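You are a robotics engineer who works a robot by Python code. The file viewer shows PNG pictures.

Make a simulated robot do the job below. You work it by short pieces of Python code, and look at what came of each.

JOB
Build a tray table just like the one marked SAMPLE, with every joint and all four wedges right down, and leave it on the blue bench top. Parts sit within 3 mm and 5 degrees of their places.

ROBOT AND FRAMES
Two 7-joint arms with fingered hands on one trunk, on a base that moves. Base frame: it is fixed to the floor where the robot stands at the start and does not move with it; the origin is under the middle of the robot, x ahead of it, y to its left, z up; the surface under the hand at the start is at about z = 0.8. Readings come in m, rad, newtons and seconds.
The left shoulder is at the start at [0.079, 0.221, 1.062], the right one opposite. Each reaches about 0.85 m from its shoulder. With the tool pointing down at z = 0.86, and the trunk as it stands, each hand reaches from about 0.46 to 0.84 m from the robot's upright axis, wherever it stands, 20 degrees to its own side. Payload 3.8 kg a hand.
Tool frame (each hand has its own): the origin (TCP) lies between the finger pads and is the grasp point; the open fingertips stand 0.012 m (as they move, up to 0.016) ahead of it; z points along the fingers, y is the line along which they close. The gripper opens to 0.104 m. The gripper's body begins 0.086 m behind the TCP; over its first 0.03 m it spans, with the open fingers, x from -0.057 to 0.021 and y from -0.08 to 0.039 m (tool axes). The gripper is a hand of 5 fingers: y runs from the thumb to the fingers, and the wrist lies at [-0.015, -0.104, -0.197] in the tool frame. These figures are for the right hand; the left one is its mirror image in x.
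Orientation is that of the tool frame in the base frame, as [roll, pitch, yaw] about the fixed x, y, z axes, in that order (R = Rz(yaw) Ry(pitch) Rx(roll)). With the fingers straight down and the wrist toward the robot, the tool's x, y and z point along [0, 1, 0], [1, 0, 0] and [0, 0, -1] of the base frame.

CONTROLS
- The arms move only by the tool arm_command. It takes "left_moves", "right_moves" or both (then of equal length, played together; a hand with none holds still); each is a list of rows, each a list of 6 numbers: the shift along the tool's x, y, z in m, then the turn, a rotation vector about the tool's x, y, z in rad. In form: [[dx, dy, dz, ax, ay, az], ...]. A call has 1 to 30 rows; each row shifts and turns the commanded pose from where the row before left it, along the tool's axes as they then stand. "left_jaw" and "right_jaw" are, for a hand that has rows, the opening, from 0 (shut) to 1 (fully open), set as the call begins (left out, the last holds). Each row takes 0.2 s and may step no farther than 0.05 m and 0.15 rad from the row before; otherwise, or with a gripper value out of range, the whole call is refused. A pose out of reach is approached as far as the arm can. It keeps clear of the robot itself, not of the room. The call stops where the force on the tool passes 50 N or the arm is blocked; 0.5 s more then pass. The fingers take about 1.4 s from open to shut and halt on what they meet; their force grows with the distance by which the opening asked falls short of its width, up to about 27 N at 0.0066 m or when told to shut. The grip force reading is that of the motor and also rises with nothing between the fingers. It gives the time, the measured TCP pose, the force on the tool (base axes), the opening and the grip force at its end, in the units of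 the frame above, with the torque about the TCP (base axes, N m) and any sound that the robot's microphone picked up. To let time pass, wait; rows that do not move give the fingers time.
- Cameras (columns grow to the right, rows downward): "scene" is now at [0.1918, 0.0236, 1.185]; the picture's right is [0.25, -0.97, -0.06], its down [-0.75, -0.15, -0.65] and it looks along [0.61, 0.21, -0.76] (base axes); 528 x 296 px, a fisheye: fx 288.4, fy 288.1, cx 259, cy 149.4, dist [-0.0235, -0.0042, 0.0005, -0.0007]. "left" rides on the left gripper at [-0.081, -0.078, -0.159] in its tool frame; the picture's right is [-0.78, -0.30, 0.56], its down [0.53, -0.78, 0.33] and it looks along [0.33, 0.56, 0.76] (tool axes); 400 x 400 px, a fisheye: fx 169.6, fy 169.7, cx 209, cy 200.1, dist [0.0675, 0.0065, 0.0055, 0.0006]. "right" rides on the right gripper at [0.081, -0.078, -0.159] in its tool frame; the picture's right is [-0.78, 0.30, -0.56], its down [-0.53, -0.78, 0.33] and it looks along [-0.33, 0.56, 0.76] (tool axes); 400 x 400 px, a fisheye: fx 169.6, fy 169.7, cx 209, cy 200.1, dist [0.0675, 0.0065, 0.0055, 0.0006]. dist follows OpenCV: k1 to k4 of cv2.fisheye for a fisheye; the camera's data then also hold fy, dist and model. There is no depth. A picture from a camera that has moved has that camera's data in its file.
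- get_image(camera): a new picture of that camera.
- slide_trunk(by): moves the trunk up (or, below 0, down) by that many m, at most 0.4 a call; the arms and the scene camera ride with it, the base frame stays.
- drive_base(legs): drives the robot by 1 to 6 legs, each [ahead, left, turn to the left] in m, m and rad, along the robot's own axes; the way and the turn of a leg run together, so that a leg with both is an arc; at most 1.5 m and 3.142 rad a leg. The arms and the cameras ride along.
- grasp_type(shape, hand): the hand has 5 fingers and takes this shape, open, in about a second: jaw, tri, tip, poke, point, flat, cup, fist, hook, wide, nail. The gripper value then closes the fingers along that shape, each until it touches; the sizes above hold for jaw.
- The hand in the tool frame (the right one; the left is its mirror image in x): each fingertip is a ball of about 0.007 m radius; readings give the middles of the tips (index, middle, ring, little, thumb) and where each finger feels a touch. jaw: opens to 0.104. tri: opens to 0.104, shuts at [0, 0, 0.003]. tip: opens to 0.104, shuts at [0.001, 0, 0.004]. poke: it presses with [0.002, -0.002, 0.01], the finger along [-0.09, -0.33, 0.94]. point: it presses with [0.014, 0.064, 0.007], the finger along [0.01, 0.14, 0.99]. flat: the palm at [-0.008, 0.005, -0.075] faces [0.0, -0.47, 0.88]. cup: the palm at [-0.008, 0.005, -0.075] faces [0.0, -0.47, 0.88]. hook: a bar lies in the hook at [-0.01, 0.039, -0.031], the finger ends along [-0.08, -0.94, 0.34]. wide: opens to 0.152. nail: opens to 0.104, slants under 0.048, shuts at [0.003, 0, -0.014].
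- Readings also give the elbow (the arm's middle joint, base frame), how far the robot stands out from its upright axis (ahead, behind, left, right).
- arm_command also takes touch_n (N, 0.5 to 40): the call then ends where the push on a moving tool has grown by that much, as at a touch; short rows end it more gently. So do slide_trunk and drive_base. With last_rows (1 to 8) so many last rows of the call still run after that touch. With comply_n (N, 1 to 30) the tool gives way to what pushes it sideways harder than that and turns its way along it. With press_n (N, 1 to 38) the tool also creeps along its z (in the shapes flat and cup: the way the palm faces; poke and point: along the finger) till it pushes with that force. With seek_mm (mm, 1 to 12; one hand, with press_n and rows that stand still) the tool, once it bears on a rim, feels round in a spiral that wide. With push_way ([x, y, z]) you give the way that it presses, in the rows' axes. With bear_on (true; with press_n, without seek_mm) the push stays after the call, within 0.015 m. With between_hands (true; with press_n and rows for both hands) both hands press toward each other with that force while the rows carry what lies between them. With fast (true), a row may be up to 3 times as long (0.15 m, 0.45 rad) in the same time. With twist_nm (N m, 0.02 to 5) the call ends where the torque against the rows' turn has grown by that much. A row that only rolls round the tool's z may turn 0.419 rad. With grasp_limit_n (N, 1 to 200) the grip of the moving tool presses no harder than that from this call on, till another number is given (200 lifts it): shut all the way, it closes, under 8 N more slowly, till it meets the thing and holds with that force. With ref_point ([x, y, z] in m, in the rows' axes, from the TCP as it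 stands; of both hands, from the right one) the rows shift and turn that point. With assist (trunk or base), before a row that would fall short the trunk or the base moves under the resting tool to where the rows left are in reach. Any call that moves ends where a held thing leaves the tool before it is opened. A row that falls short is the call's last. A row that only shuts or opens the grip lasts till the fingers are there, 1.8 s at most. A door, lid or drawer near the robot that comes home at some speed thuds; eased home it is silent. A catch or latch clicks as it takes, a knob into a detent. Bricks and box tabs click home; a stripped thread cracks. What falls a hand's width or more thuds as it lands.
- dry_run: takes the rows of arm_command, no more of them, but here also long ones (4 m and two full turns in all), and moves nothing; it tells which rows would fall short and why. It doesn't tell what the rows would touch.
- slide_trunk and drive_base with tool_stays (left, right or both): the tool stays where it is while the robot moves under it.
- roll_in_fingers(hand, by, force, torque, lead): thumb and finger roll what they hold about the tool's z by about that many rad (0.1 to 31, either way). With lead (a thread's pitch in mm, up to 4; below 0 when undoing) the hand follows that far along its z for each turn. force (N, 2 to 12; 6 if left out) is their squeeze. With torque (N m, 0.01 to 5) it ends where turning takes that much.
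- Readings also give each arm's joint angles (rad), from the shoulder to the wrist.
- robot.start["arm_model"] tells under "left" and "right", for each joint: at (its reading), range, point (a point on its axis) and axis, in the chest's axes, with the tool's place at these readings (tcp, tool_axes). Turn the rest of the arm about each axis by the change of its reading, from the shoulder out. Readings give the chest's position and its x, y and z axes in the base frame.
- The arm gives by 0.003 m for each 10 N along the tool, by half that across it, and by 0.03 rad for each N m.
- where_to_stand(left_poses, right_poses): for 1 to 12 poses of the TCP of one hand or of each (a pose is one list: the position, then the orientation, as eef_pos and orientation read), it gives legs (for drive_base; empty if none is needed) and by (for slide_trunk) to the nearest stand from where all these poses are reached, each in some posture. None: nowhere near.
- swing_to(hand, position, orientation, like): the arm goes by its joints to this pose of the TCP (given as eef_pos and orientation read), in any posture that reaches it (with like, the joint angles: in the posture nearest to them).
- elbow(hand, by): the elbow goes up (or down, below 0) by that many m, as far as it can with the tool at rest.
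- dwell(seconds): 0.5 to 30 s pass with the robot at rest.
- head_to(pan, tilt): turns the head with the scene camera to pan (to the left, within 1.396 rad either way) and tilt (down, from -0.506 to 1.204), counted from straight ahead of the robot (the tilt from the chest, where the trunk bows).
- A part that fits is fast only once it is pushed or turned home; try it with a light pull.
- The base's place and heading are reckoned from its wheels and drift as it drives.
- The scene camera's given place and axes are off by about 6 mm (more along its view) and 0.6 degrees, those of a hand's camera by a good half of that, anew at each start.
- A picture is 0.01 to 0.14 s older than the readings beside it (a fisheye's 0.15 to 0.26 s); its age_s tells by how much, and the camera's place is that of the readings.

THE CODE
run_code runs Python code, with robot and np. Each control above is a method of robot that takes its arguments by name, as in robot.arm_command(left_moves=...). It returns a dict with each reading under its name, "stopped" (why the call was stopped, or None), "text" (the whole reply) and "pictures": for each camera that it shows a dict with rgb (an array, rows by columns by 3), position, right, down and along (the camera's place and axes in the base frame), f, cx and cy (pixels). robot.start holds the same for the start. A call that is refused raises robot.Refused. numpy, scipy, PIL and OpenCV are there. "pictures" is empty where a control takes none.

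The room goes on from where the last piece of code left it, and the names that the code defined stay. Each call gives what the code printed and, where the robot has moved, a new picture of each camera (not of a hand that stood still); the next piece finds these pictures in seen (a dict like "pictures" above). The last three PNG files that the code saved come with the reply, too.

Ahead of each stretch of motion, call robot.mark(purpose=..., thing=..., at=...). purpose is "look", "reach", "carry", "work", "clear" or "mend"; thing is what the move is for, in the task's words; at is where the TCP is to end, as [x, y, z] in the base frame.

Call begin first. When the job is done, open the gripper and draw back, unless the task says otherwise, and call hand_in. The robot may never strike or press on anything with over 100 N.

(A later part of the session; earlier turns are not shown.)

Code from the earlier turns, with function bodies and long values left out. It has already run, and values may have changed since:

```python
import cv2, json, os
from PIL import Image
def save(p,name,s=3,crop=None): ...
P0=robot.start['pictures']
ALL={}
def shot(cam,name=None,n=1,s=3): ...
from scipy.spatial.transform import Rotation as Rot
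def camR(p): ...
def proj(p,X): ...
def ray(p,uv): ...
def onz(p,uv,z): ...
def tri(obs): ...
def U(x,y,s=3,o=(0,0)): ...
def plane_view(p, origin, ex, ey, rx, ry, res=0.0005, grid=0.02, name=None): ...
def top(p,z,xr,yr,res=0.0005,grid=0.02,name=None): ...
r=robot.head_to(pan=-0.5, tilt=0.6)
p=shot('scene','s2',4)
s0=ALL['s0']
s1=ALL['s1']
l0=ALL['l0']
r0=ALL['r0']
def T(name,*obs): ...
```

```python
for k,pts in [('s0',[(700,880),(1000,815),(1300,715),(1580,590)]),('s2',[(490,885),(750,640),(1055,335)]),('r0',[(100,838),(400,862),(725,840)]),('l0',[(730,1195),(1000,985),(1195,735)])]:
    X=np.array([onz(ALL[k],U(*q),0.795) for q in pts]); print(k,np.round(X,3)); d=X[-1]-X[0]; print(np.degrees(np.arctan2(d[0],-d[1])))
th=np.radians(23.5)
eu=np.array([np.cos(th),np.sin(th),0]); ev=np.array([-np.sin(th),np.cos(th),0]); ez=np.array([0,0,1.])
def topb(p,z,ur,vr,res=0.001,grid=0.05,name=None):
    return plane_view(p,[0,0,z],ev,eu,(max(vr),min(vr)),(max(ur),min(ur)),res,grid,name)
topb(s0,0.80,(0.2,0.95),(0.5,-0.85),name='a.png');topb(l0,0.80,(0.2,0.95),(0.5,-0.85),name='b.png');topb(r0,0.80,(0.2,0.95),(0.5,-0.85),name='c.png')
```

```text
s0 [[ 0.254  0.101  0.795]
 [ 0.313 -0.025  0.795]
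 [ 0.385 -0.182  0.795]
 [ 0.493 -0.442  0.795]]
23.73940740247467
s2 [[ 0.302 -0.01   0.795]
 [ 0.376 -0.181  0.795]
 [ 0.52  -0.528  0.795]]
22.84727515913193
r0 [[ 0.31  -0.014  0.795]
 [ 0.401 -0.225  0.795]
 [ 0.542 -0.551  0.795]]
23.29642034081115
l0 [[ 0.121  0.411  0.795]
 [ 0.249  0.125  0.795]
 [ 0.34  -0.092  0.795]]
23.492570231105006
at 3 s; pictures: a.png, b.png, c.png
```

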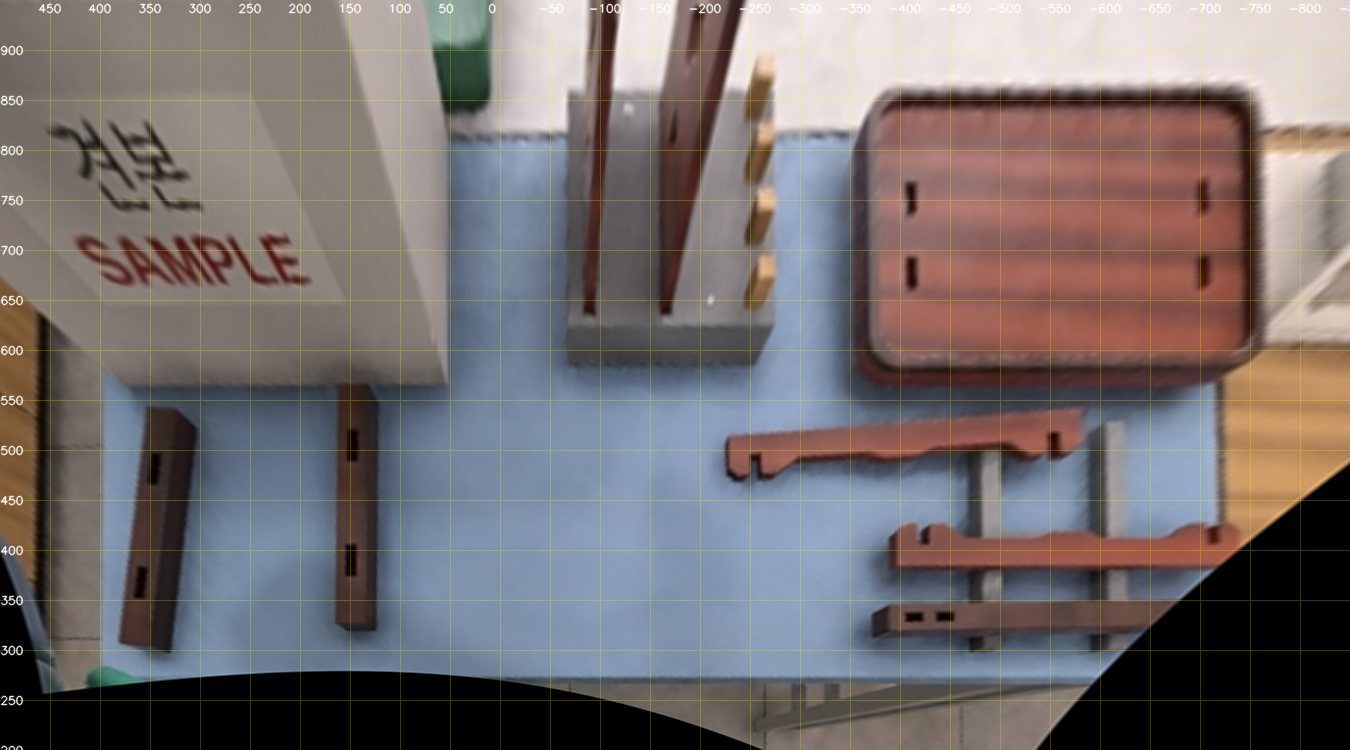

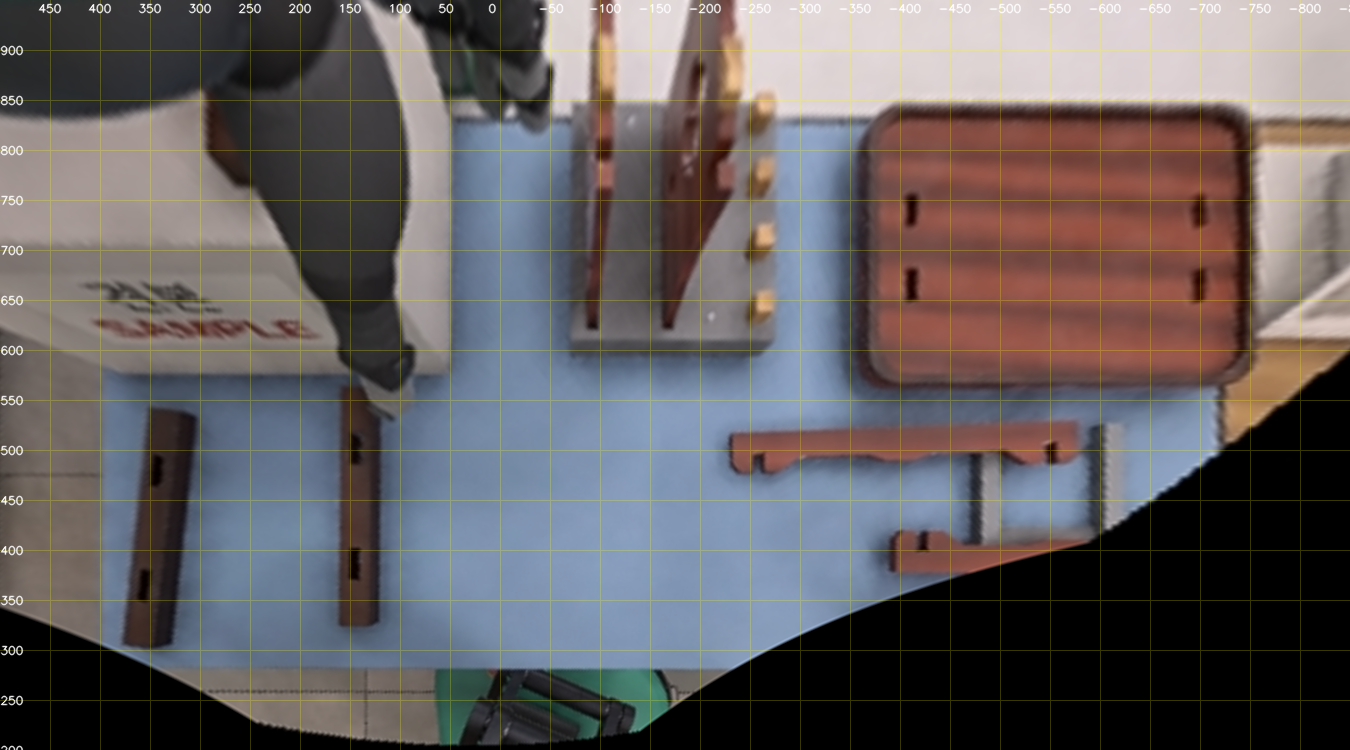

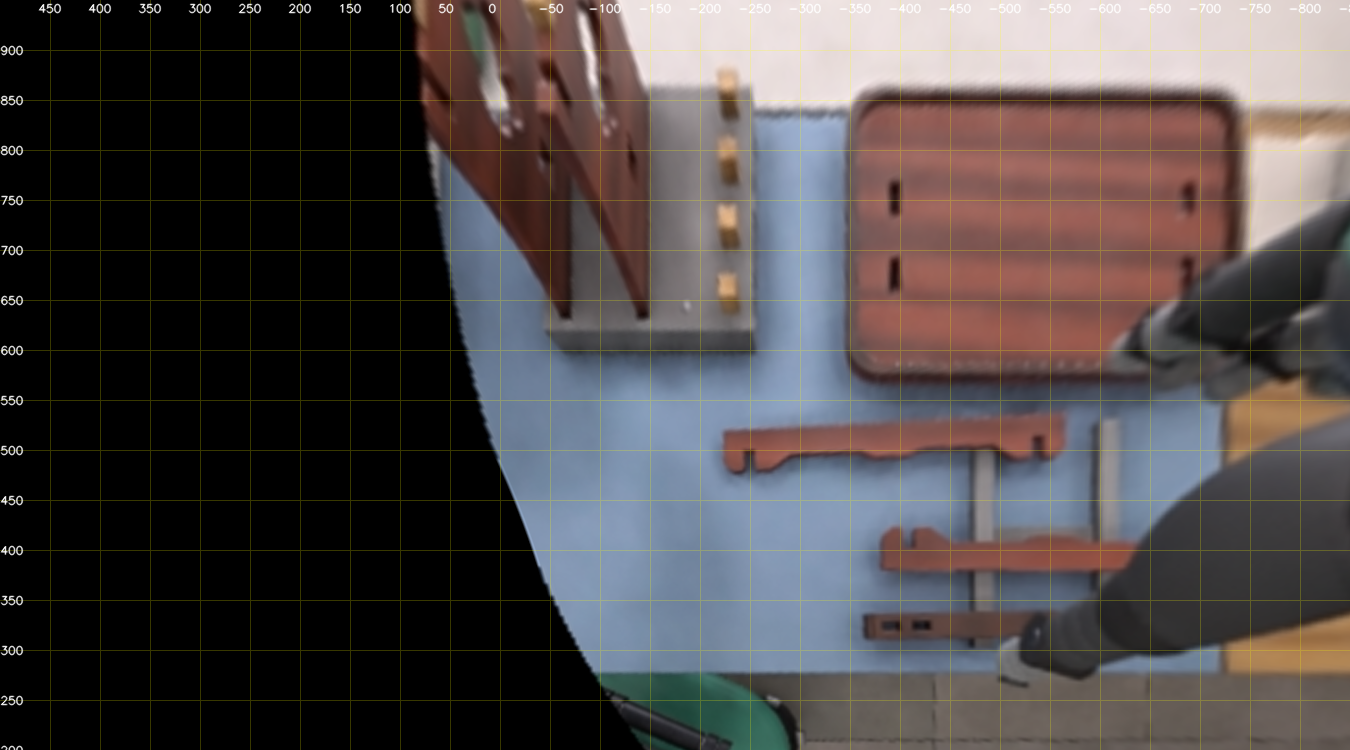

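```python
import time
print(os.cpu_count())
def Rtool(z,y):
    z=np.asarray(z,float);z=z/np.linalg.norm(z);y=np.asarray(y,float);y=y-z*(y@z);y/=np.linalg.norm(y)
    return np.array([np.cross(y,z),y,z]).T
def rpy(R): return list(map(float,Rot.from_matrix(R).as_euler('xyz')))
def B(u,v,z): return u*eu+v*ev+z*ez
def pose(p,R): return [float(a) for a in p]+rpy(R)
r=robot.where_to_stand(left_poses=[pose(B(0.42,0.335,0.81),Rtool(-ez,-ev)),pose(B(0.42,0.1,0.81),Rtool(-ez,-ev)),pose(B(0.42,0.1,0.97),Rtool(-ez,-ev))],right_poses=[pose(B(0.325,-0.53,0.82),Rtool(-ez,eu)),pose(B(0.42,-0.18,0.97),Rtool(-ez,ev)),pose(B(0.7,-0.155,0.97),Rtool(-ez+0.5*eu,ev))])
print(r['text'])
plane_view(r0,B(0,-0.150,0),eu,ez,(0.56,0.84),(1.04,0.78),res=0.0003,grid=0.01,name='a.png')
save(s1,'b.png',6,(60,60,300,230))
save(r0,'c.png',8,(25,25,135,170))
```

```text
2
legs: [[0.075, 0.0, 0.0], [0.0, 0.0, 0.524]]
by: 0.0
at 3 s; pictures: scene, a.png, b.png, c.png
```

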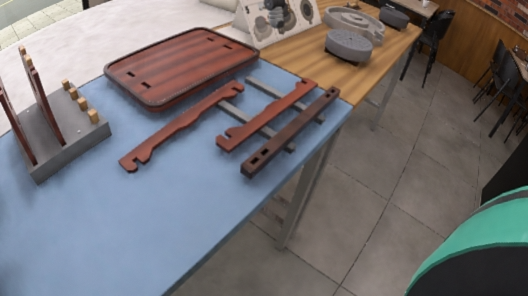

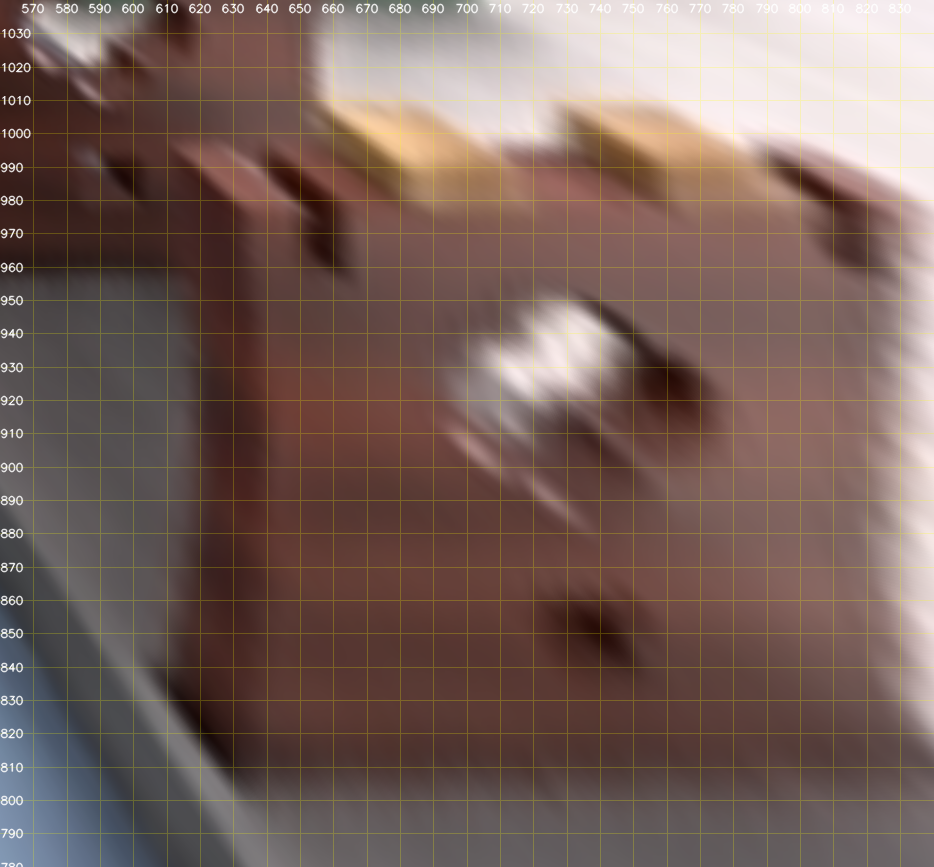

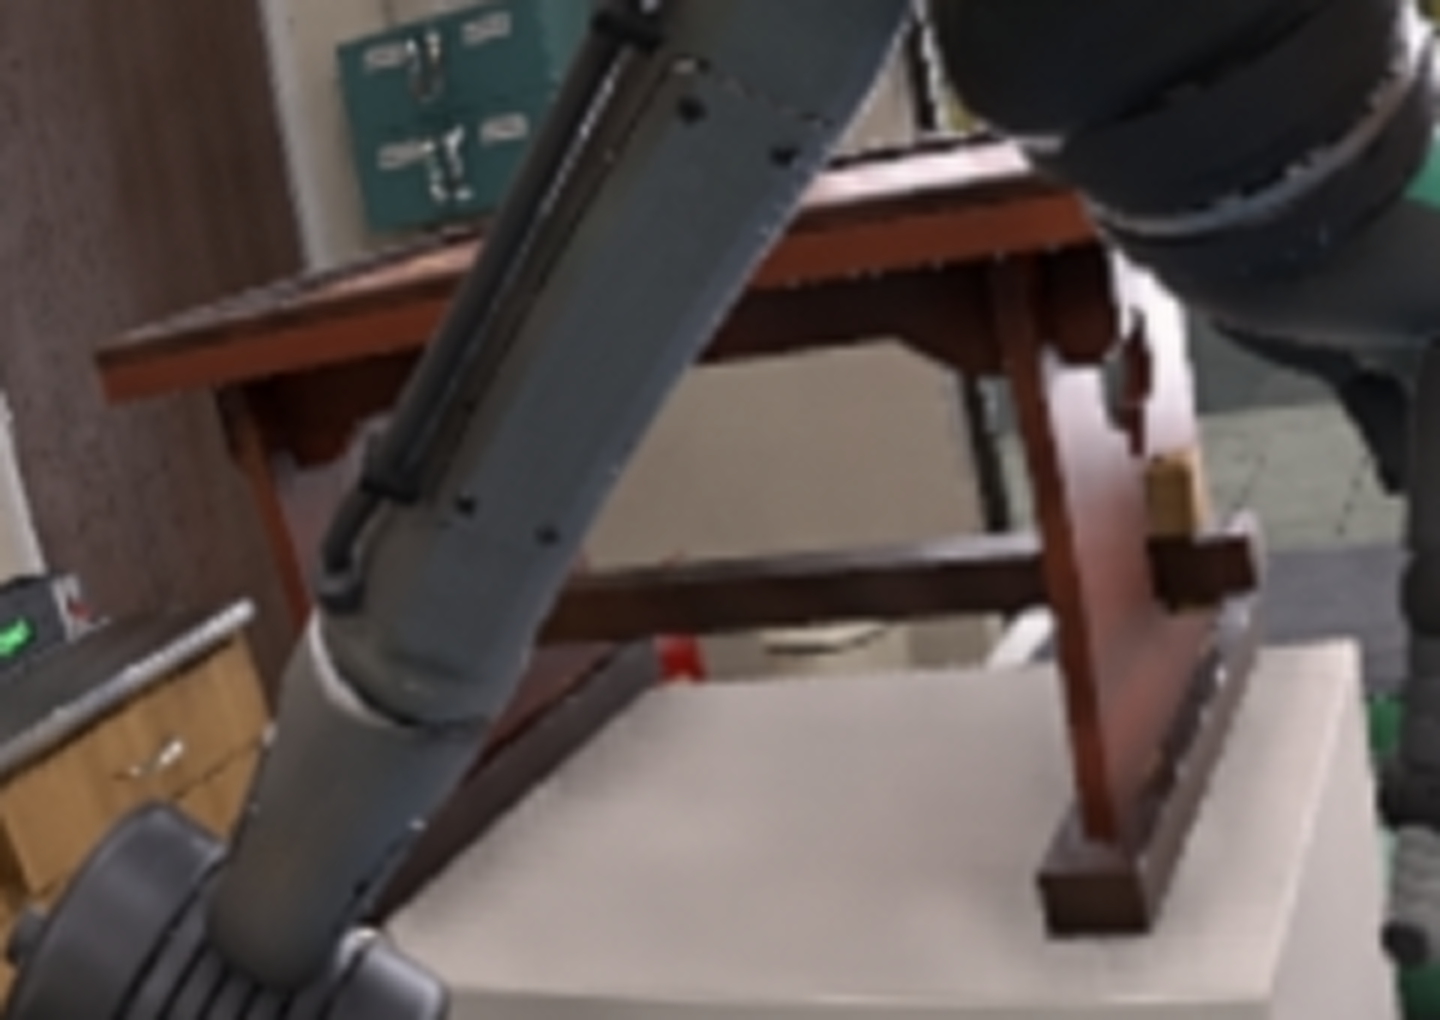

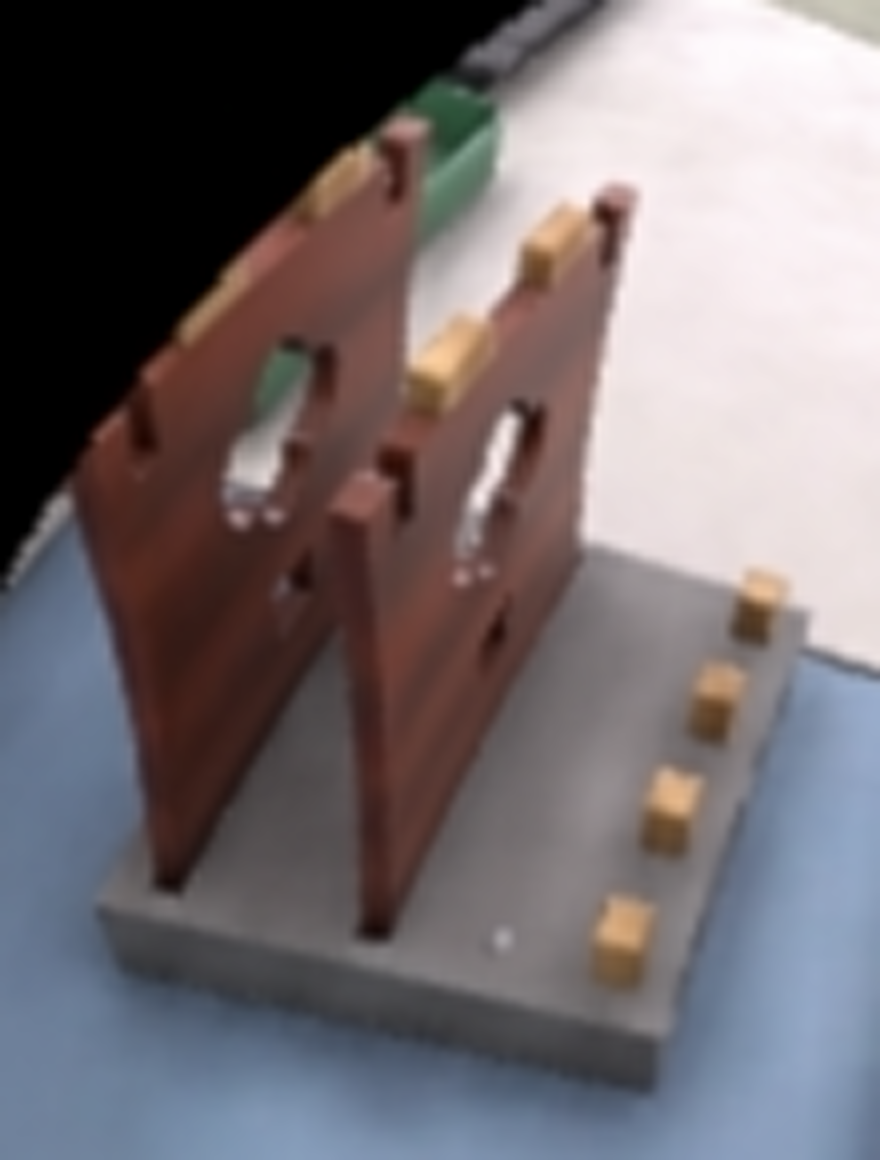

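```python
AM=robot.start['arm_model']
def rod(a,t):
    K=np.array([[0,-a[2],a[1]],[a[2],0,-a[0]],[-a[1],a[0],0]]);return np.eye(3)+np.sin(t)*K+(1-np.cos(t))*K@K
ARM={}
for h in ('left','right'):
    m=AM[h]; ax=np.array(m['axis']); ax/=np.linalg.norm(ax,axis=1)[:,None]
    ARM[h]=dict(ax=ax,pt=np.array(m['point']),at=np.array(m['at']),rg=np.array(m['range']),tcp=np.array(m['tcp']),R=np.array(m['tool_axes']).T)
def fk(h,q,full=False):
    m=ARM[h];R=np.eye(3);t=np.zeros(3);P=[];A=[]
    for i in range(7):
        P.append(R@m['pt'][i]+t);A.append(R@m['ax'][i])
        Ri=rod(m['ax'][i],q[i]-m['at'][i]); t=t+R@(m['pt'][i]-Ri@m['pt'][i]); R=R@Ri
    p=R@m['tcp']+t
    return (p,R@m['R'],np.array(P),np.array(A)) if full else (p,R@m['R'])
def rotvec(R):
    return cv2.Rodrigues(R)[0].ravel()
def ik(h,p,R,q0,it=60,center=0.0):
    q=np.array(q0,float);rg=ARM[h]['rg']
    for k in range(it):
        pp,RR,P,A=fk(h,q,True)
        e=np.r_[p-pp,0.3*rotvec(R@RR.T)]
        if np.linalg.norm(e)<2e-4 and (center==0 or k>25): break
        J=np.vstack([np.cross(A,pp-P).T,0.3*A.T])
        Ji=J.T@np.linalg.inv(J@J.T+1e-4*np.eye(6))
        dq=Ji@e
        if center and k<25:
            g=-np.exp(-(rg[:,1]-q)/0.25)+np.exp(-(q-rg[:,0])/0.25)
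            dq+=center*(np.eye(7)-Ji@J)@g
        dq*=min(1,0.4/max(np.abs(dq).max(),1e-9))
        q=np.clip(q+dq,rg[:,0],rg[:,1])
    pp,RR=fk(h,q)
    return q,np.linalg.norm(np.r_[p-pp,0.3*rotvec(R@RR.T)])
def margin(h,q): rg=ARM[h]['rg']; return np.minimum(q-rg[:,0],rg[:,1]-q)
def chest_guess(ub,vb,dz):
    Rz=np.array([eu,ev,ez]).T; Rc=Rz@np.array([[0.97,0,-0.243],[0,1,0],[0.243,0,0.97]]).T
    return B(ub+0.042,vb,1.0729+dz),Rc
SEEDS=[[0.3,0.6,0,1.7,0,0,0],[0.5,1.2,0,1.7,1.2,-1.0,0.8],[0.047,2.232,0.672,2.023,1.854,-1.148,0.855],[1.705,0.815,-0.7,2.051,1.222,-2.011,0.934],[0.8,0.8,-0.5,1.7,1.5,-1,0],[0.8,0.8,-0.5,1.7,-1.5,1,2.5]]
def best(h,p,R,ch):
    pc=ch[1].T@(p-ch[0]);Rc=ch[1].T@R;out=[]
    for s in SEEDS:
        q,e=ik(h,pc,Rc,s,center=0.5)
        if e<1e-3: out.append((margin(h,q).min(),q))
    if not out: return None
    return max(out,key=lambda a:a[0])
def tilt(d,a): return -ez*np.cos(np.radians(a))+np.asarray(d)*np.sin(np.radians(a))
tests={
'Lrack':('left',B(0.69,-0.085,0.97),Rtool(tilt(eu,25),-ev)),
'Rrack':('right',B(0.69,-0.155,0.97),Rtool(tilt(eu,25),ev)),
'LfootB':('left',B(0.41,0.335,0.97),Rtool(tilt(eu,25),-ev)),
'RfootA':('right',B(0.43,0.14,0.97),Rtool(tilt(eu,25),ev)),
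'Lasm':('left',B(0.41,0.10,0.97),Rtool(tilt(eu,25),-ev)),
'Rasm':('right',B(0.41,-0.18,0.97),Rtool(tilt(eu,25),ev)),
'Rstr':('right',B(0.325,-0.53,0.82),Rtool(-ez,eu)),
'Rstr2':('right',B(0.42,-0.04,0.87),Rtool(-ez,eu)),
'Rapron':('right',B(0.345,-0.04,0.98),Rtool(-ez,eu)),
'Rwedge':('right',B(0.62,-0.24,0.85),Rtool(tilt(ev,30),eu)),
}
t0=time.time()
for ub,dz in [(0.0,0),(0,0.15),(-0.1,0),(-0.1,0.15),(-0.2,0),(-0.2,0.15)]:
    ch=chest_guess(ub,-0.05,dz); s=''
    for k,(h,p,R) in tests.items():
        b=best(h,p,R,ch); s+=' %s:%s'%(k,'--' if b is None else '%.2f(j%d)'%(b[0],np.argmin(margin(h,b[1]))+1))
    print(ub,dz,s)
print(time.time()-t0)
```

```text
0.0 0  Lrack:0.64(j2) Rrack:0.79(j6) LfootB:0.51(j4) RfootA:0.56(j2) Lasm:0.10(j4) Rasm:0.09(j4) Rstr:0.22(j4) Rstr2:0.25(j4) Rapron:0.15(j4) Rwedge:0.77(j4)
0 0.15  Lrack:0.68(j2) Rrack:1.02(j5) LfootB:0.48(j4) RfootA:0.58(j2) Lasm:0.06(j4) Rasm:0.06(j4) Rstr:0.43(j4) Rstr2:0.37(j4) Rapron:0.08(j4) Rwedge:0.97(j4)
-0.1 0  Lrack:-- Rrack:-- LfootB:0.62(j6) RfootA:0.51(j2) Lasm:0.46(j4) Rasm:0.45(j4) Rstr:0.44(j4) Rstr2:0.53(j6) Rapron:0.40(j4) Rwedge:1.02(j6)
-0.1 0.15  Lrack:-- Rrack:-- LfootB:0.80(j4) RfootA:0.53(j2) Lasm:0.43(j4) Rasm:0.43(j4) Rstr:0.63(j4) Rstr2:0.57(j6) Rapron:0.33(j4) Rwedge:0.93(j4)
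-0.2 0  Lrack:-- Rrack:-- LfootB:0.50(j6) RfootA:0.34(j2) Lasm:0.74(j6) Rasm:0.76(j6) Rstr:0.74(j4) Rstr2:0.61(j6) Rapron:0.53(j6) Rwedge:--
-0.2 0.15  Lrack:-- Rrack:-- LfootB:0.81(j6) RfootA:0.36(j2) Lasm:0.86(j4) Rasm:0.86(j4) Rstr:0.93(j4) Rstr2:0.71(j2) Rapron:0.55(j6) Rwedge:--
9.997733354568481
at 3 s; pictures: none, as the robot has not moved
```

```python
LOG=[]
ST={}
def upd(r):
    for k,v in r.items():
        if k not in ('pictures','text'): ST[k]=v
    LOG.append({k:v for k,v in r.items() if k!='pictures'})
    return r
def drive_to(p,head,**kw):
    x,y,h=ST['robot x, y, heading']; d=np.array([p[0]-x,p[1]-y]); c,s=np.cos(h),np.sin(h); d=np.array([c*d[0]+s*d[1],-s*d[0]+c*d[1]]); t=head-h
    if abs(t)>1e-3: d=np.linalg.solve(np.array([[np.sin(t),-(1-np.cos(t))],[1-np.cos(t),np.sin(t)]])/t,d)
    return upd(robot.drive_base(legs=[[float(d[0]),float(d[1]),float(t)]],**kw))
upd(robot.start)
def shot(cam,name=None,n=3,s=3,show=True):
    rs=[robot.get_image(camera=cam) for i in range(n)]
    p=dict(rs[-1]['pictures'][cam]); p['cam']=cam
    p['rgb']=np.clip(np.mean([q['pictures'][cam]['rgb'].astype(float) for q in rs],axis=0)+0.5,0,255).astype(np.uint8)
    p['st']=dict(ST); p['stand']=STAND
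    if name:
        ALL[name]=p
        if show: save(p,name+'.png',s)
    return p
STAND=0
for k in ALL: ALL[k]['cam']={'s':'scene','l':'left','r':'right'}[k[0]]; ALL[k]['stand']=0; ALL[k]['st']=dict(ST)
robot.mark(purpose="reach", thing="side panels in the rack", at=[float(a) for a in B(0.46,-0.266,1.08)])
r=drive_to(B(-0.04,-0.05,0),th); STAND=1
r=upd(robot.head_to(pan=0.15,tilt=0.55))
print(r['text'])
shot('scene','s3');shot('left','l1');shot('right','r1')
print(robot.get_image(camera='scene').keys())
```

```text
time: 6.1
left_eef_pos: [0.3536, 0.2956, 1.0877]
left_orientation: [3.141, 0.001, 1.984]
left_contact_force: [0.4, 0.1, -0.2]
left_ft_torque: [-0.01, -0.03, 0.0]
left_opening: 0.1039
left_grip_force: 0.1
left_shape: jaw
left_fingertips: [[-0.0056, 0.0569, 0.0036], [0.0103, 0.06, 0.0032], [0.0282, 0.0601, 0.0002], [0.0429, 0.0574, -0.0194], [0.0002, -0.0592, 0.0015]]
left_joint angles: [1.705, 0.815, -0.7, 2.051, 1.222, -2.011, 0.934]
left_elbow: [0.0856, 0.4399, 1.0594]
right_eef_pos: [0.5282, -0.0632, 1.0809]
right_orientation: [-3.14, 0.0, 1.983]
right_contact_force: [0.7, 0.0, 0.3]
right_ft_torque: [-0.01, 0.05, 0.04]
right_opening: 0.1036
right_grip_force: 0.0
right_shape: jaw
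right_fingertips: [[0.0053, 0.0581, 0.0034], [-0.0116, 0.0599, 0.0043], [-0.028, 0.059, -0.0001], [-0.0437, 0.0562, -0.0184], [0.0, -0.059, 0.0022]]
right_joint angles: [0.047, 2.232, 0.672, 2.023, 1.854, -1.148, 0.855]
right_elbow: [0.2877, -0.412, 1.2484]
trunk travel left (down, up): [-0.15, 0.306]
robot x, y, heading: [-0.0161, -0.0659, 0.409]
stands out: [0.573, 0.363, 0.499, 0.52]
chest position: [0.0221, -0.0474, 1.0711]
chest axes: [[0.8889, 0.3883, -0.243], [-0.4003, 0.9164, 0.0], [0.2227, 0.0972, 0.97]]
head pan, tilt: [0.15, 0.55]
dict_keys(['stopped', 'text', 'taken', 'pictures'])
at 6 s; pictures: scene, right, left, s3.png, l1.png, r1.png
```

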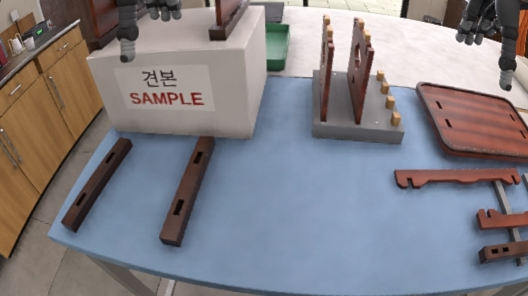

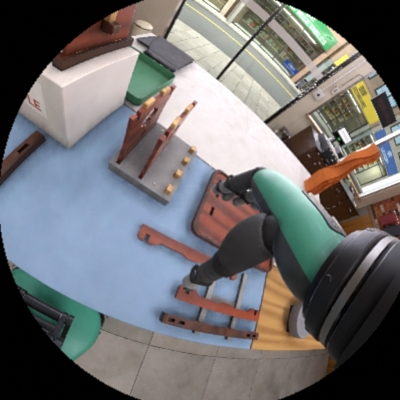

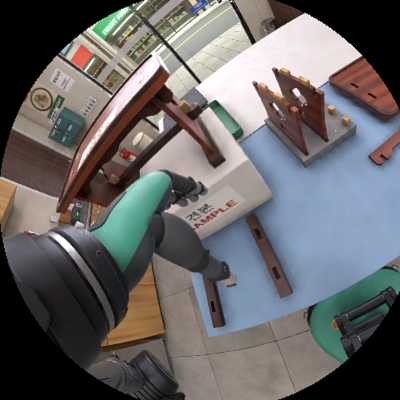

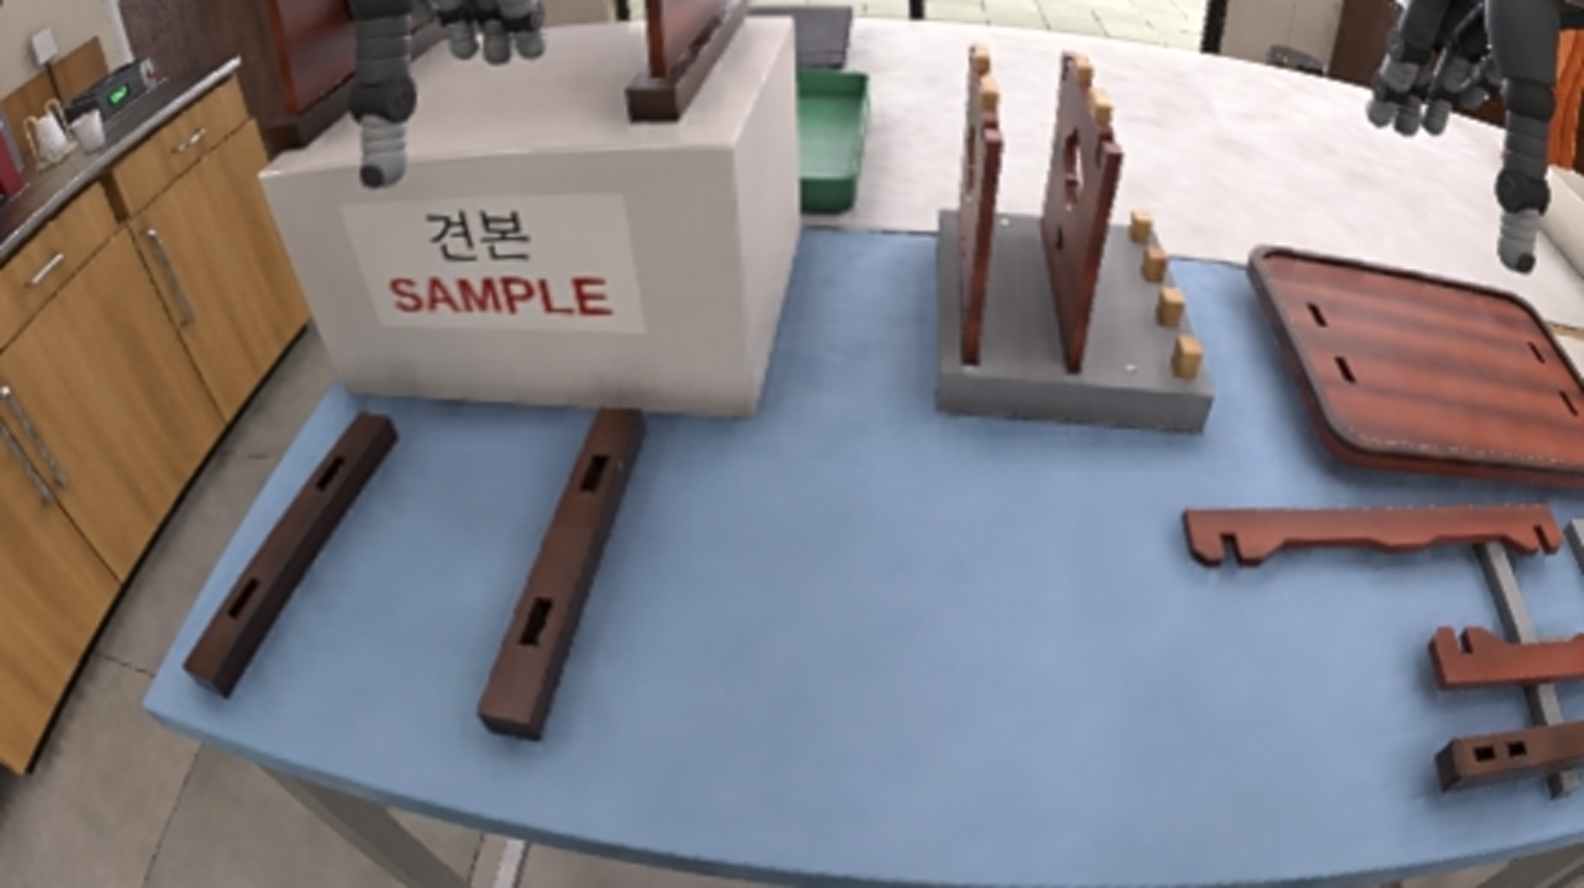

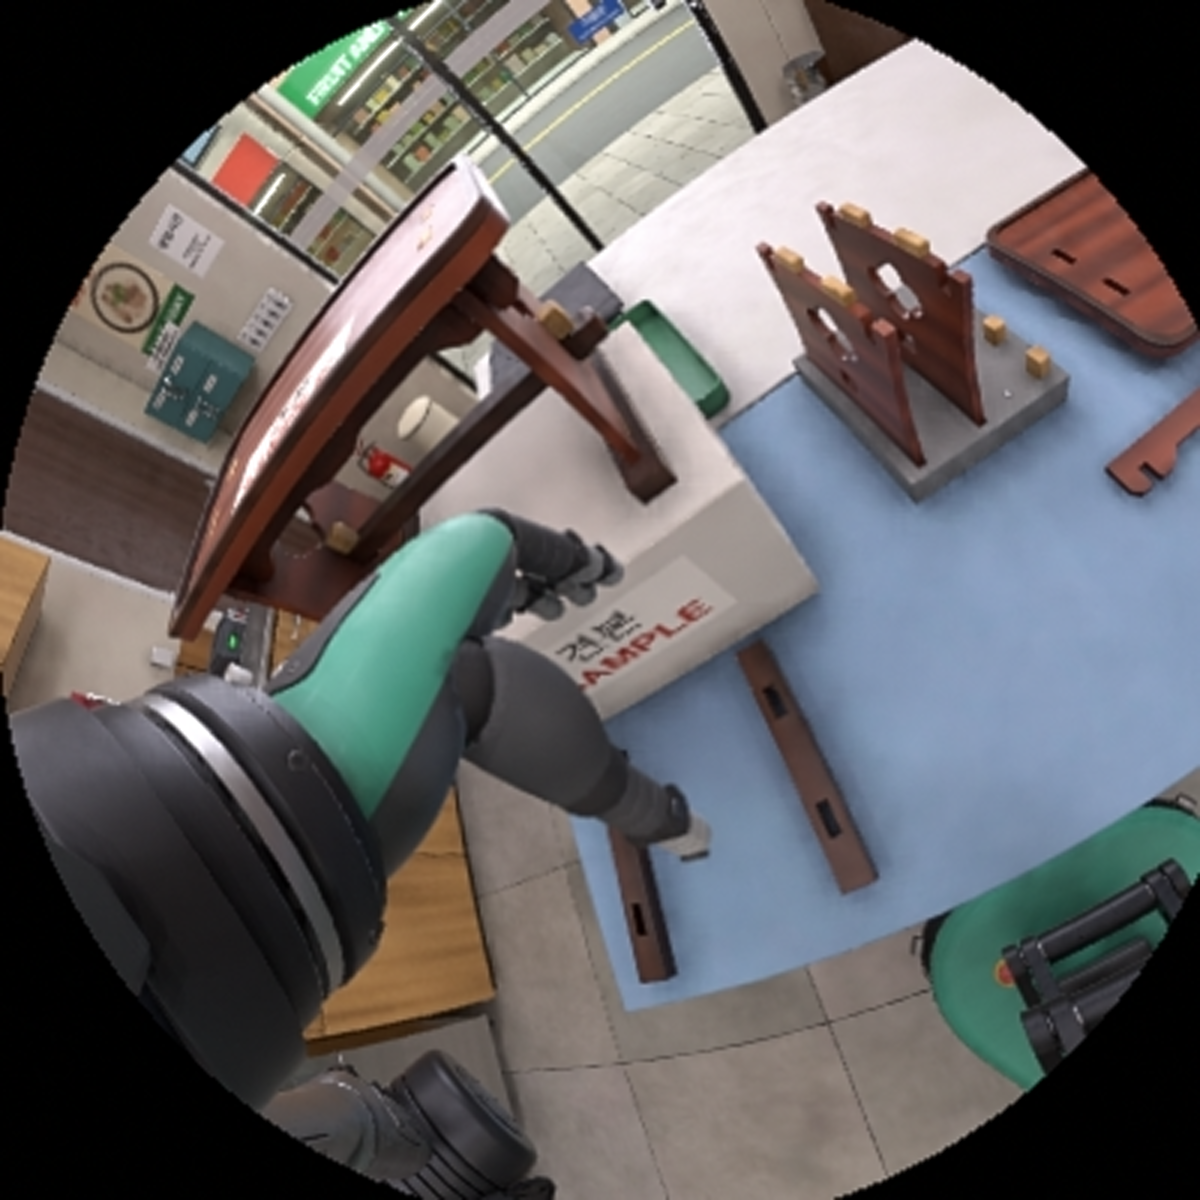

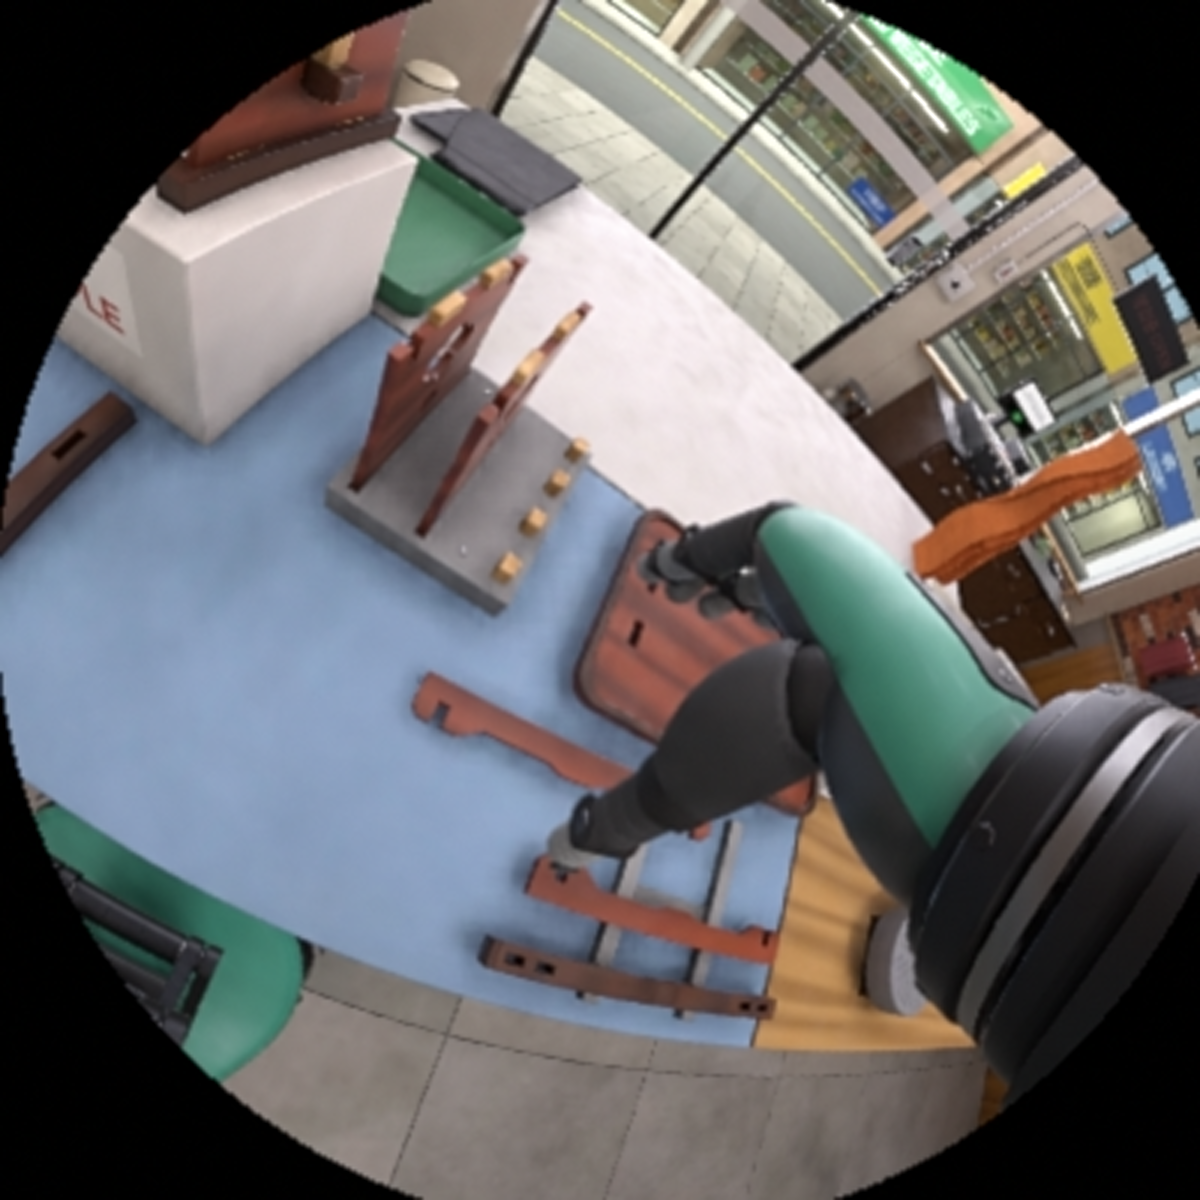

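```python
RW=np.array([eu,ev,ez])   # base -> bench axes
P={}; PRI={}
for c,(st,sr) in {'scene':(0.005,0.008),'left':(0.003,0.005),'right':(0.003,0.005)}.items():
    for i,a in enumerate('xyz'):
        P[c+'.t'+a]=0.;PRI[c+'.t'+a]=(0,st*(1.6 if a=='z' else 1)); P[c+'.r'+a]=0.;PRI[c+'.r'+a]=(0,sr)
def new_stand(k,like=None):
    for a,s in (('u',0.005),('v',0.005),('a',0.01)):
        P['st%d.%s'%(k,a)]=0. if like is None else P['st%d.%s'%(like,a)];PRI['st%d.%s'%(k,a)]=(P['st%d.%s'%(k,a)],s)
new_stand(0);new_stand(1)
def rv(v):
    v=np.asarray(v,float);t=np.linalg.norm(v)
    return np.eye(3) if t<1e-12 else rod(v/t,t)
def standT(k,P=P):
    return rod(ez,P['st%d.a'%k])@RW, np.array([P['st%d.u'%k],P['st%d.v'%k],0])
def camW(p,P=P):
    if '_R' not in p: p['_R']=camR(p)
    c=p['cam'];R=p['_R'];t=np.asarray(p['position'])+R@np.array([P[c+'.tx'],P[c+'.ty'],P[c+'.tz']])
    R=R@rv([P[c+'.rx'],P[c+'.ry'],P[c+'.rz']])
    Rs,ts=standT(p['stand'],P); R=Rs@R;t=Rs@t+ts
    n=p.get('own')
    if n: R=rv([P[n+'.rx'],P[n+'.ry'],P[n+'.rz']])@R; t=t+np.array([P[n+'.x'],P[n+'.y'],P[n+'.z']])
    return R,t
def projc(p,c):
    r=np.hypot(c[...,0],c[...,1]); th=np.arctan2(r,c[...,2]); k=p['dist'];t2=th*th
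    s=th*(1+t2*(k[0]+t2*(k[1]+t2*(k[2]+t2*k[3]))))/np.maximum(r,1e-12)
    return np.stack([p['f']*c[...,0]*s+p['cx'],p['fy']*c[...,1]*s+p['cy']],-1)
def CW(k):
    p=ALL[k] if isinstance(k,str) else k
    R,t=camW(p); q=dict(p); q.update(position=t,right=R[:,0],down=R[:,1],along=R[:,2]); return q
PTS={
'rackFRt':[('s0',1017,288),('s2',325,364),('r0',322,465),('l0',889,487),('s3',1213,396),('l1',1068,379),('r1',503,604)],
'dot':[('s0',924,276),('s2',237,395),('r0',263,427),('l0',833,525),('s1',1230,818),('s3',1131,368),('l1',1008,393),('r1',463,550)],
'dot2':[('s0',770,159),('s2',84,333),('s1',1088,681),('s3',1005,222),('r1',488,391)],
'tNL':[('s0',1149,230),('s2',437,255),('r0',468,457),('l0',907,370),('s1',1442,748),('s3',1345,369),('l1',1117,286),('r1',636,633)],
'tFL':[('s0',1110,182),('s2',392,222),('r0',477,405),('l0',850,354),('s1',1408,697),('s3',1317,315),('l1',1064,256)],
'tNR':[('s0',1391,215),('s2',683,140),('l0',1005,219),('s3',1569,402)],
'tFR':[('s0',1348,171),('s2',631,118),('r0',678,479),('l0',952,212),('s3',1537,352)],
'sh1':[('s0',1384,585),('s2',763,482),('r0',432,806),('s3',1484,752),('r1',514,960)],
'sh2':[('s0',1417,573),('s2',794,455),('r0',467,806),('s3',1517,749),('r1',545,968)],
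'sh3':[('s2',984,289),('r1',740,1006)],'sh4':[('s2',998,275),('r1',760,1008)],
'fAn':[('s0',387,688),('l0',788,997),('s3',536,621),('l1',827,818)],
'fAf':[('s0',406,519),('l0',703,903),('s3',594,473),('l1',774,701),('r1',68,444)],
'fBn':[('s0',109,738),('l0',651,1132),('s3',243,597),('l1',641,917)],
'fBf':[('s0',157,584),('l0',588,1035),('s3',331,472)],
}
def blob(k,uv,dark=True,rad=3):
    im=ALL[k]['rgb'].astype(float).mean(2); 
    return uv
def solve(fun,names,iters=10,verbose=False,eps=1e-5):
    for it in range(iters):
        def full():
            return np.r_[fun(),[(P[n]-PRI[n][0])/PRI[n][1] for n in names if n in PRI]]
        r0_=full();J=np.zeros((len(r0_),len(names)))
        for j,n in enumerate(names):
            P[n]+=eps;J[:,j]=(full()-r0_)/eps;P[n]-=eps
        w=1/(1+(r0_/2.0)**2); npri=sum(n in PRI for n in names)
        if npri: w[-npri:]=1
        H=J.T@(J*w[:,None]);d=-np.linalg.solve(H+1e-3*np.eye(len(names)),J.T@(w*r0_))
        for n,x in zip(names,d):P[n]+=x
        if np.abs(d).max()<2e-5:break
    return r0_,dict(zip(names,np.sqrt(np.diag(np.linalg.inv(H+1e-3*np.eye(len(names)))))))
for n,o in PTS.items():
    X,_=tri([(CW(k),U(x,y)) for k,x,y in o])
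    for a,x in zip('uvz',X):P['pt.%s.%s'%(n,a)]=x
def ptres():
    cams={k:camW(ALL[k]) for k in set(k for o in PTS.values() for k,_,_ in o)};out=[]
    for n,o in PTS.items():
        X=np.array([P['pt.%s.%s'%(n,a)] for a in 'uvz'])
        for k,x,y in o:
            R,t=cams[k];out.append((projc(ALL[k],(X-t)@R)-U(x,y))/0.3)
    return np.concatenate(out)
CAMP=[c+'.'+a for c in ('scene','left','right') for a in ('tx','ty','tz','rx','ry','rz')]
names=CAMP+['st0.u','st0.v','st0.a']+[k for k in P if k.startswith('pt.')]
r_,sd=solve(ptres,names)
print('rms px',np.sqrt(np.mean(ptres()**2))*0.3)
for n in names[:21]:print(n,'%.2f +- %.2f'%(P[n]*1000,sd[n]*1000))
for n in PTS:print(n,[round(P['pt.%s.%s'%(n,a)],4) for a in 'uvz'],round(sd['pt.%s.z'%n],4))
```

```text
rms px 0.28793239404448506
scene.tx 2.61 +- 0.97
scene.ty -1.81 +- 1.19
scene.tz -1.97 +- 1.23
scene.rx 10.32 +- 1.74
scene.ry -6.25 +- 1.45
scene.rz 5.09 +- 0.84
left.tx -3.91 +- 1.78
left.ty -1.57 +- 1.69
left.tz -6.76 +- 2.03
left.rx -6.67 +- 2.33
left.ry 1.00 +- 3.34
left.rz -2.82 +- 1.75
right.tx -1.07 +- 1.88
right.ty 1.83 +- 1.71
right.tz 1.22 +- 2.19
right.rx -0.92 +- 2.43
right.ry 2.06 +- 2.79
right.rz -0.22 +- 1.89
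st0.u -0.93 +- 0.45
st0.v 0.80 +- 0.56
st0.a 2.85 +- 0.72
rackFRt [np.float64(0.5928), np.float64(-0.2537), np.float64(0.8366)] 0.0044
dot [np.float64(0.6141), np.float64(-0.1955), np.float64(0.8379)] 0.0043
dot2 [np.float64(0.7962), np.float64(-0.1199), np.float64(0.8379)] 0.0049
tNL [np.float64(0.6483), np.float64(-0.3856), np.float64(0.8315)] 0.0045
tFL [np.float64(0.7202), np.float64(-0.3866), np.float64(0.8304)] 0.0047
tNR [np.float64(0.651), np.float64(-0.6595), np.float64(0.8302)] 0.0049
tFR [np.float64(0.7204), np.float64(-0.6583), np.float64(0.8309)] 0.005
sh1 [np.float64(0.3241), np.float64(-0.3806), np.float64(0.8374)] 0.0042
sh2 [np.float64(0.3244), np.float64(-0.4093), np.float64(0.8366)] 0.0042
sh3 [np.float64(0.3275), np.float64(-0.6486), np.float64(0.8355)] 0.0047
sh4 [np.float64(0.329), np.float64(-0.6778), np.float64(0.8353)] 0.0047
fAn [np.float64(0.383), np.float64(0.14), np.float64(0.825)] 0.0046
fAf [np.float64(0.4919), np.float64(0.1393), np.float64(0.8258)] 0.0045
fBn [np.float64(0.3603), np.float64(0.3383), np.float64(0.8277)] 0.0047
fBf [np.float64(0.4691), np.float64(0.3266), np.float64(0.8281)] 0.0049
at 6 s; pictures: none, as the robot has not moved
```

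```python
X_=np.array([1.,0,0]);Y_=np.array([0,1.,0]);Z_=np.array([0,0,1.])
def TW(*obs):
    X,e=tri([(CW(k),U(x,y)) for k,x,y in obs]); return np.round(X,4),e
def vtop(k,z,ur,vr,res=0.0004,grid=0.01): return plane_view(CW(k),[0,0,z],Y_,X_,(max(vr),min(vr)),(max(ur),min(ur)),res,grid)
def vside(k,v,ur,zr,res=0.0004,grid=0.01): return plane_view(CW(k),[0,v,0],X_,Z_,ur,(max(zr),min(zr)),res,grid)
def vfront(k,u,vr,zr,res=0.0004,grid=0.01): return plane_view(CW(k),[u,0,0],Y_,Z_,(max(vr),min(vr)),(max(zr),min(zr)),res,grid)
def out(name,ims,ax=1):
    if ax==1:
        h=max(i.shape[0] for i in ims); ims=[np.pad(i,((0,h-i.shape[0]),(0,4),(0,0))) for i in ims]
    else:
        w=max(i.shape[1] for i in ims); ims=[np.pad(i,((0,4),(0,w-i.shape[1]),(0,0))) for i in ims]
    im=np.concatenate(ims,ax)
    if name: Image.fromarray(im).save(name)
    return im
print(TW(('s3',971,363),('l1',921,464),('r1',356,488),('r0',138,408),('l0',771,628)))
print(TW(('s3',1074,371),('l1',981,423),('r1',422,534),('r0',216,425),('l0',816,566)))
print(TW(('s3',993,137),('l1',886,327),('r1',398,352)))
print(TW(('s3',1112,150),('l1',961,276),('r1',486,414),('r0',212,262)))
out('a.png',[vside('l1',-0.079,(0.58,0.83),(0.81,1.02),grid=0.02),vside('l1',-0.149,(0.58,0.83),(0.81,1.02),grid=0.02)])
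out('b.png',[vtop('s2',0.822,(0.3,0.43),(-0.34,-0.72),0.0003),vtop('r1',0.835,(0.3,0.43),(-0.34,-0.72),0.0003)],0)
out('c.png',[vtop('s3',0.815,(0.46,0.54),(-0.2,-0.58),0.0003),vtop('r0',0.815,(0.46,0.54),(-0.2,-0.58),0.0003),vtop('s2',0.815,(0.46,0.54),(-0.2,-0.58),0.0003)],0)
```

```text
(array([ 0.605 , -0.0854,  0.837 ]), [array([-0.1,  0.2]), array([ 0. , -0.3]), array([-0.5,  0.2]), array([ 0.4, -0.3]), array([-0. ,  0.1])])
(array([ 0.6059, -0.1556,  0.8362]), [array([-0. ,  0.3]), array([-0.1, -0.3]), array([-0.4, -0.3]), array([0.2, 0. ]), array([ 0.3, -0.1])])
(array([ 0.6134, -0.0852,  0.9962]), [array([ 0.2, -0.3]), array([-0. ,  0.4]), array([ 0.1, -0. ])])
(array([ 0.6161, -0.155 ,  0.9943]), [array([ 0. , -0.1]), array([0. , 0.4]), array([ 0.5, -0.1]), array([-0.3,  0.1])])
at 6 s; pictures: a.png, b.png, c.png
```

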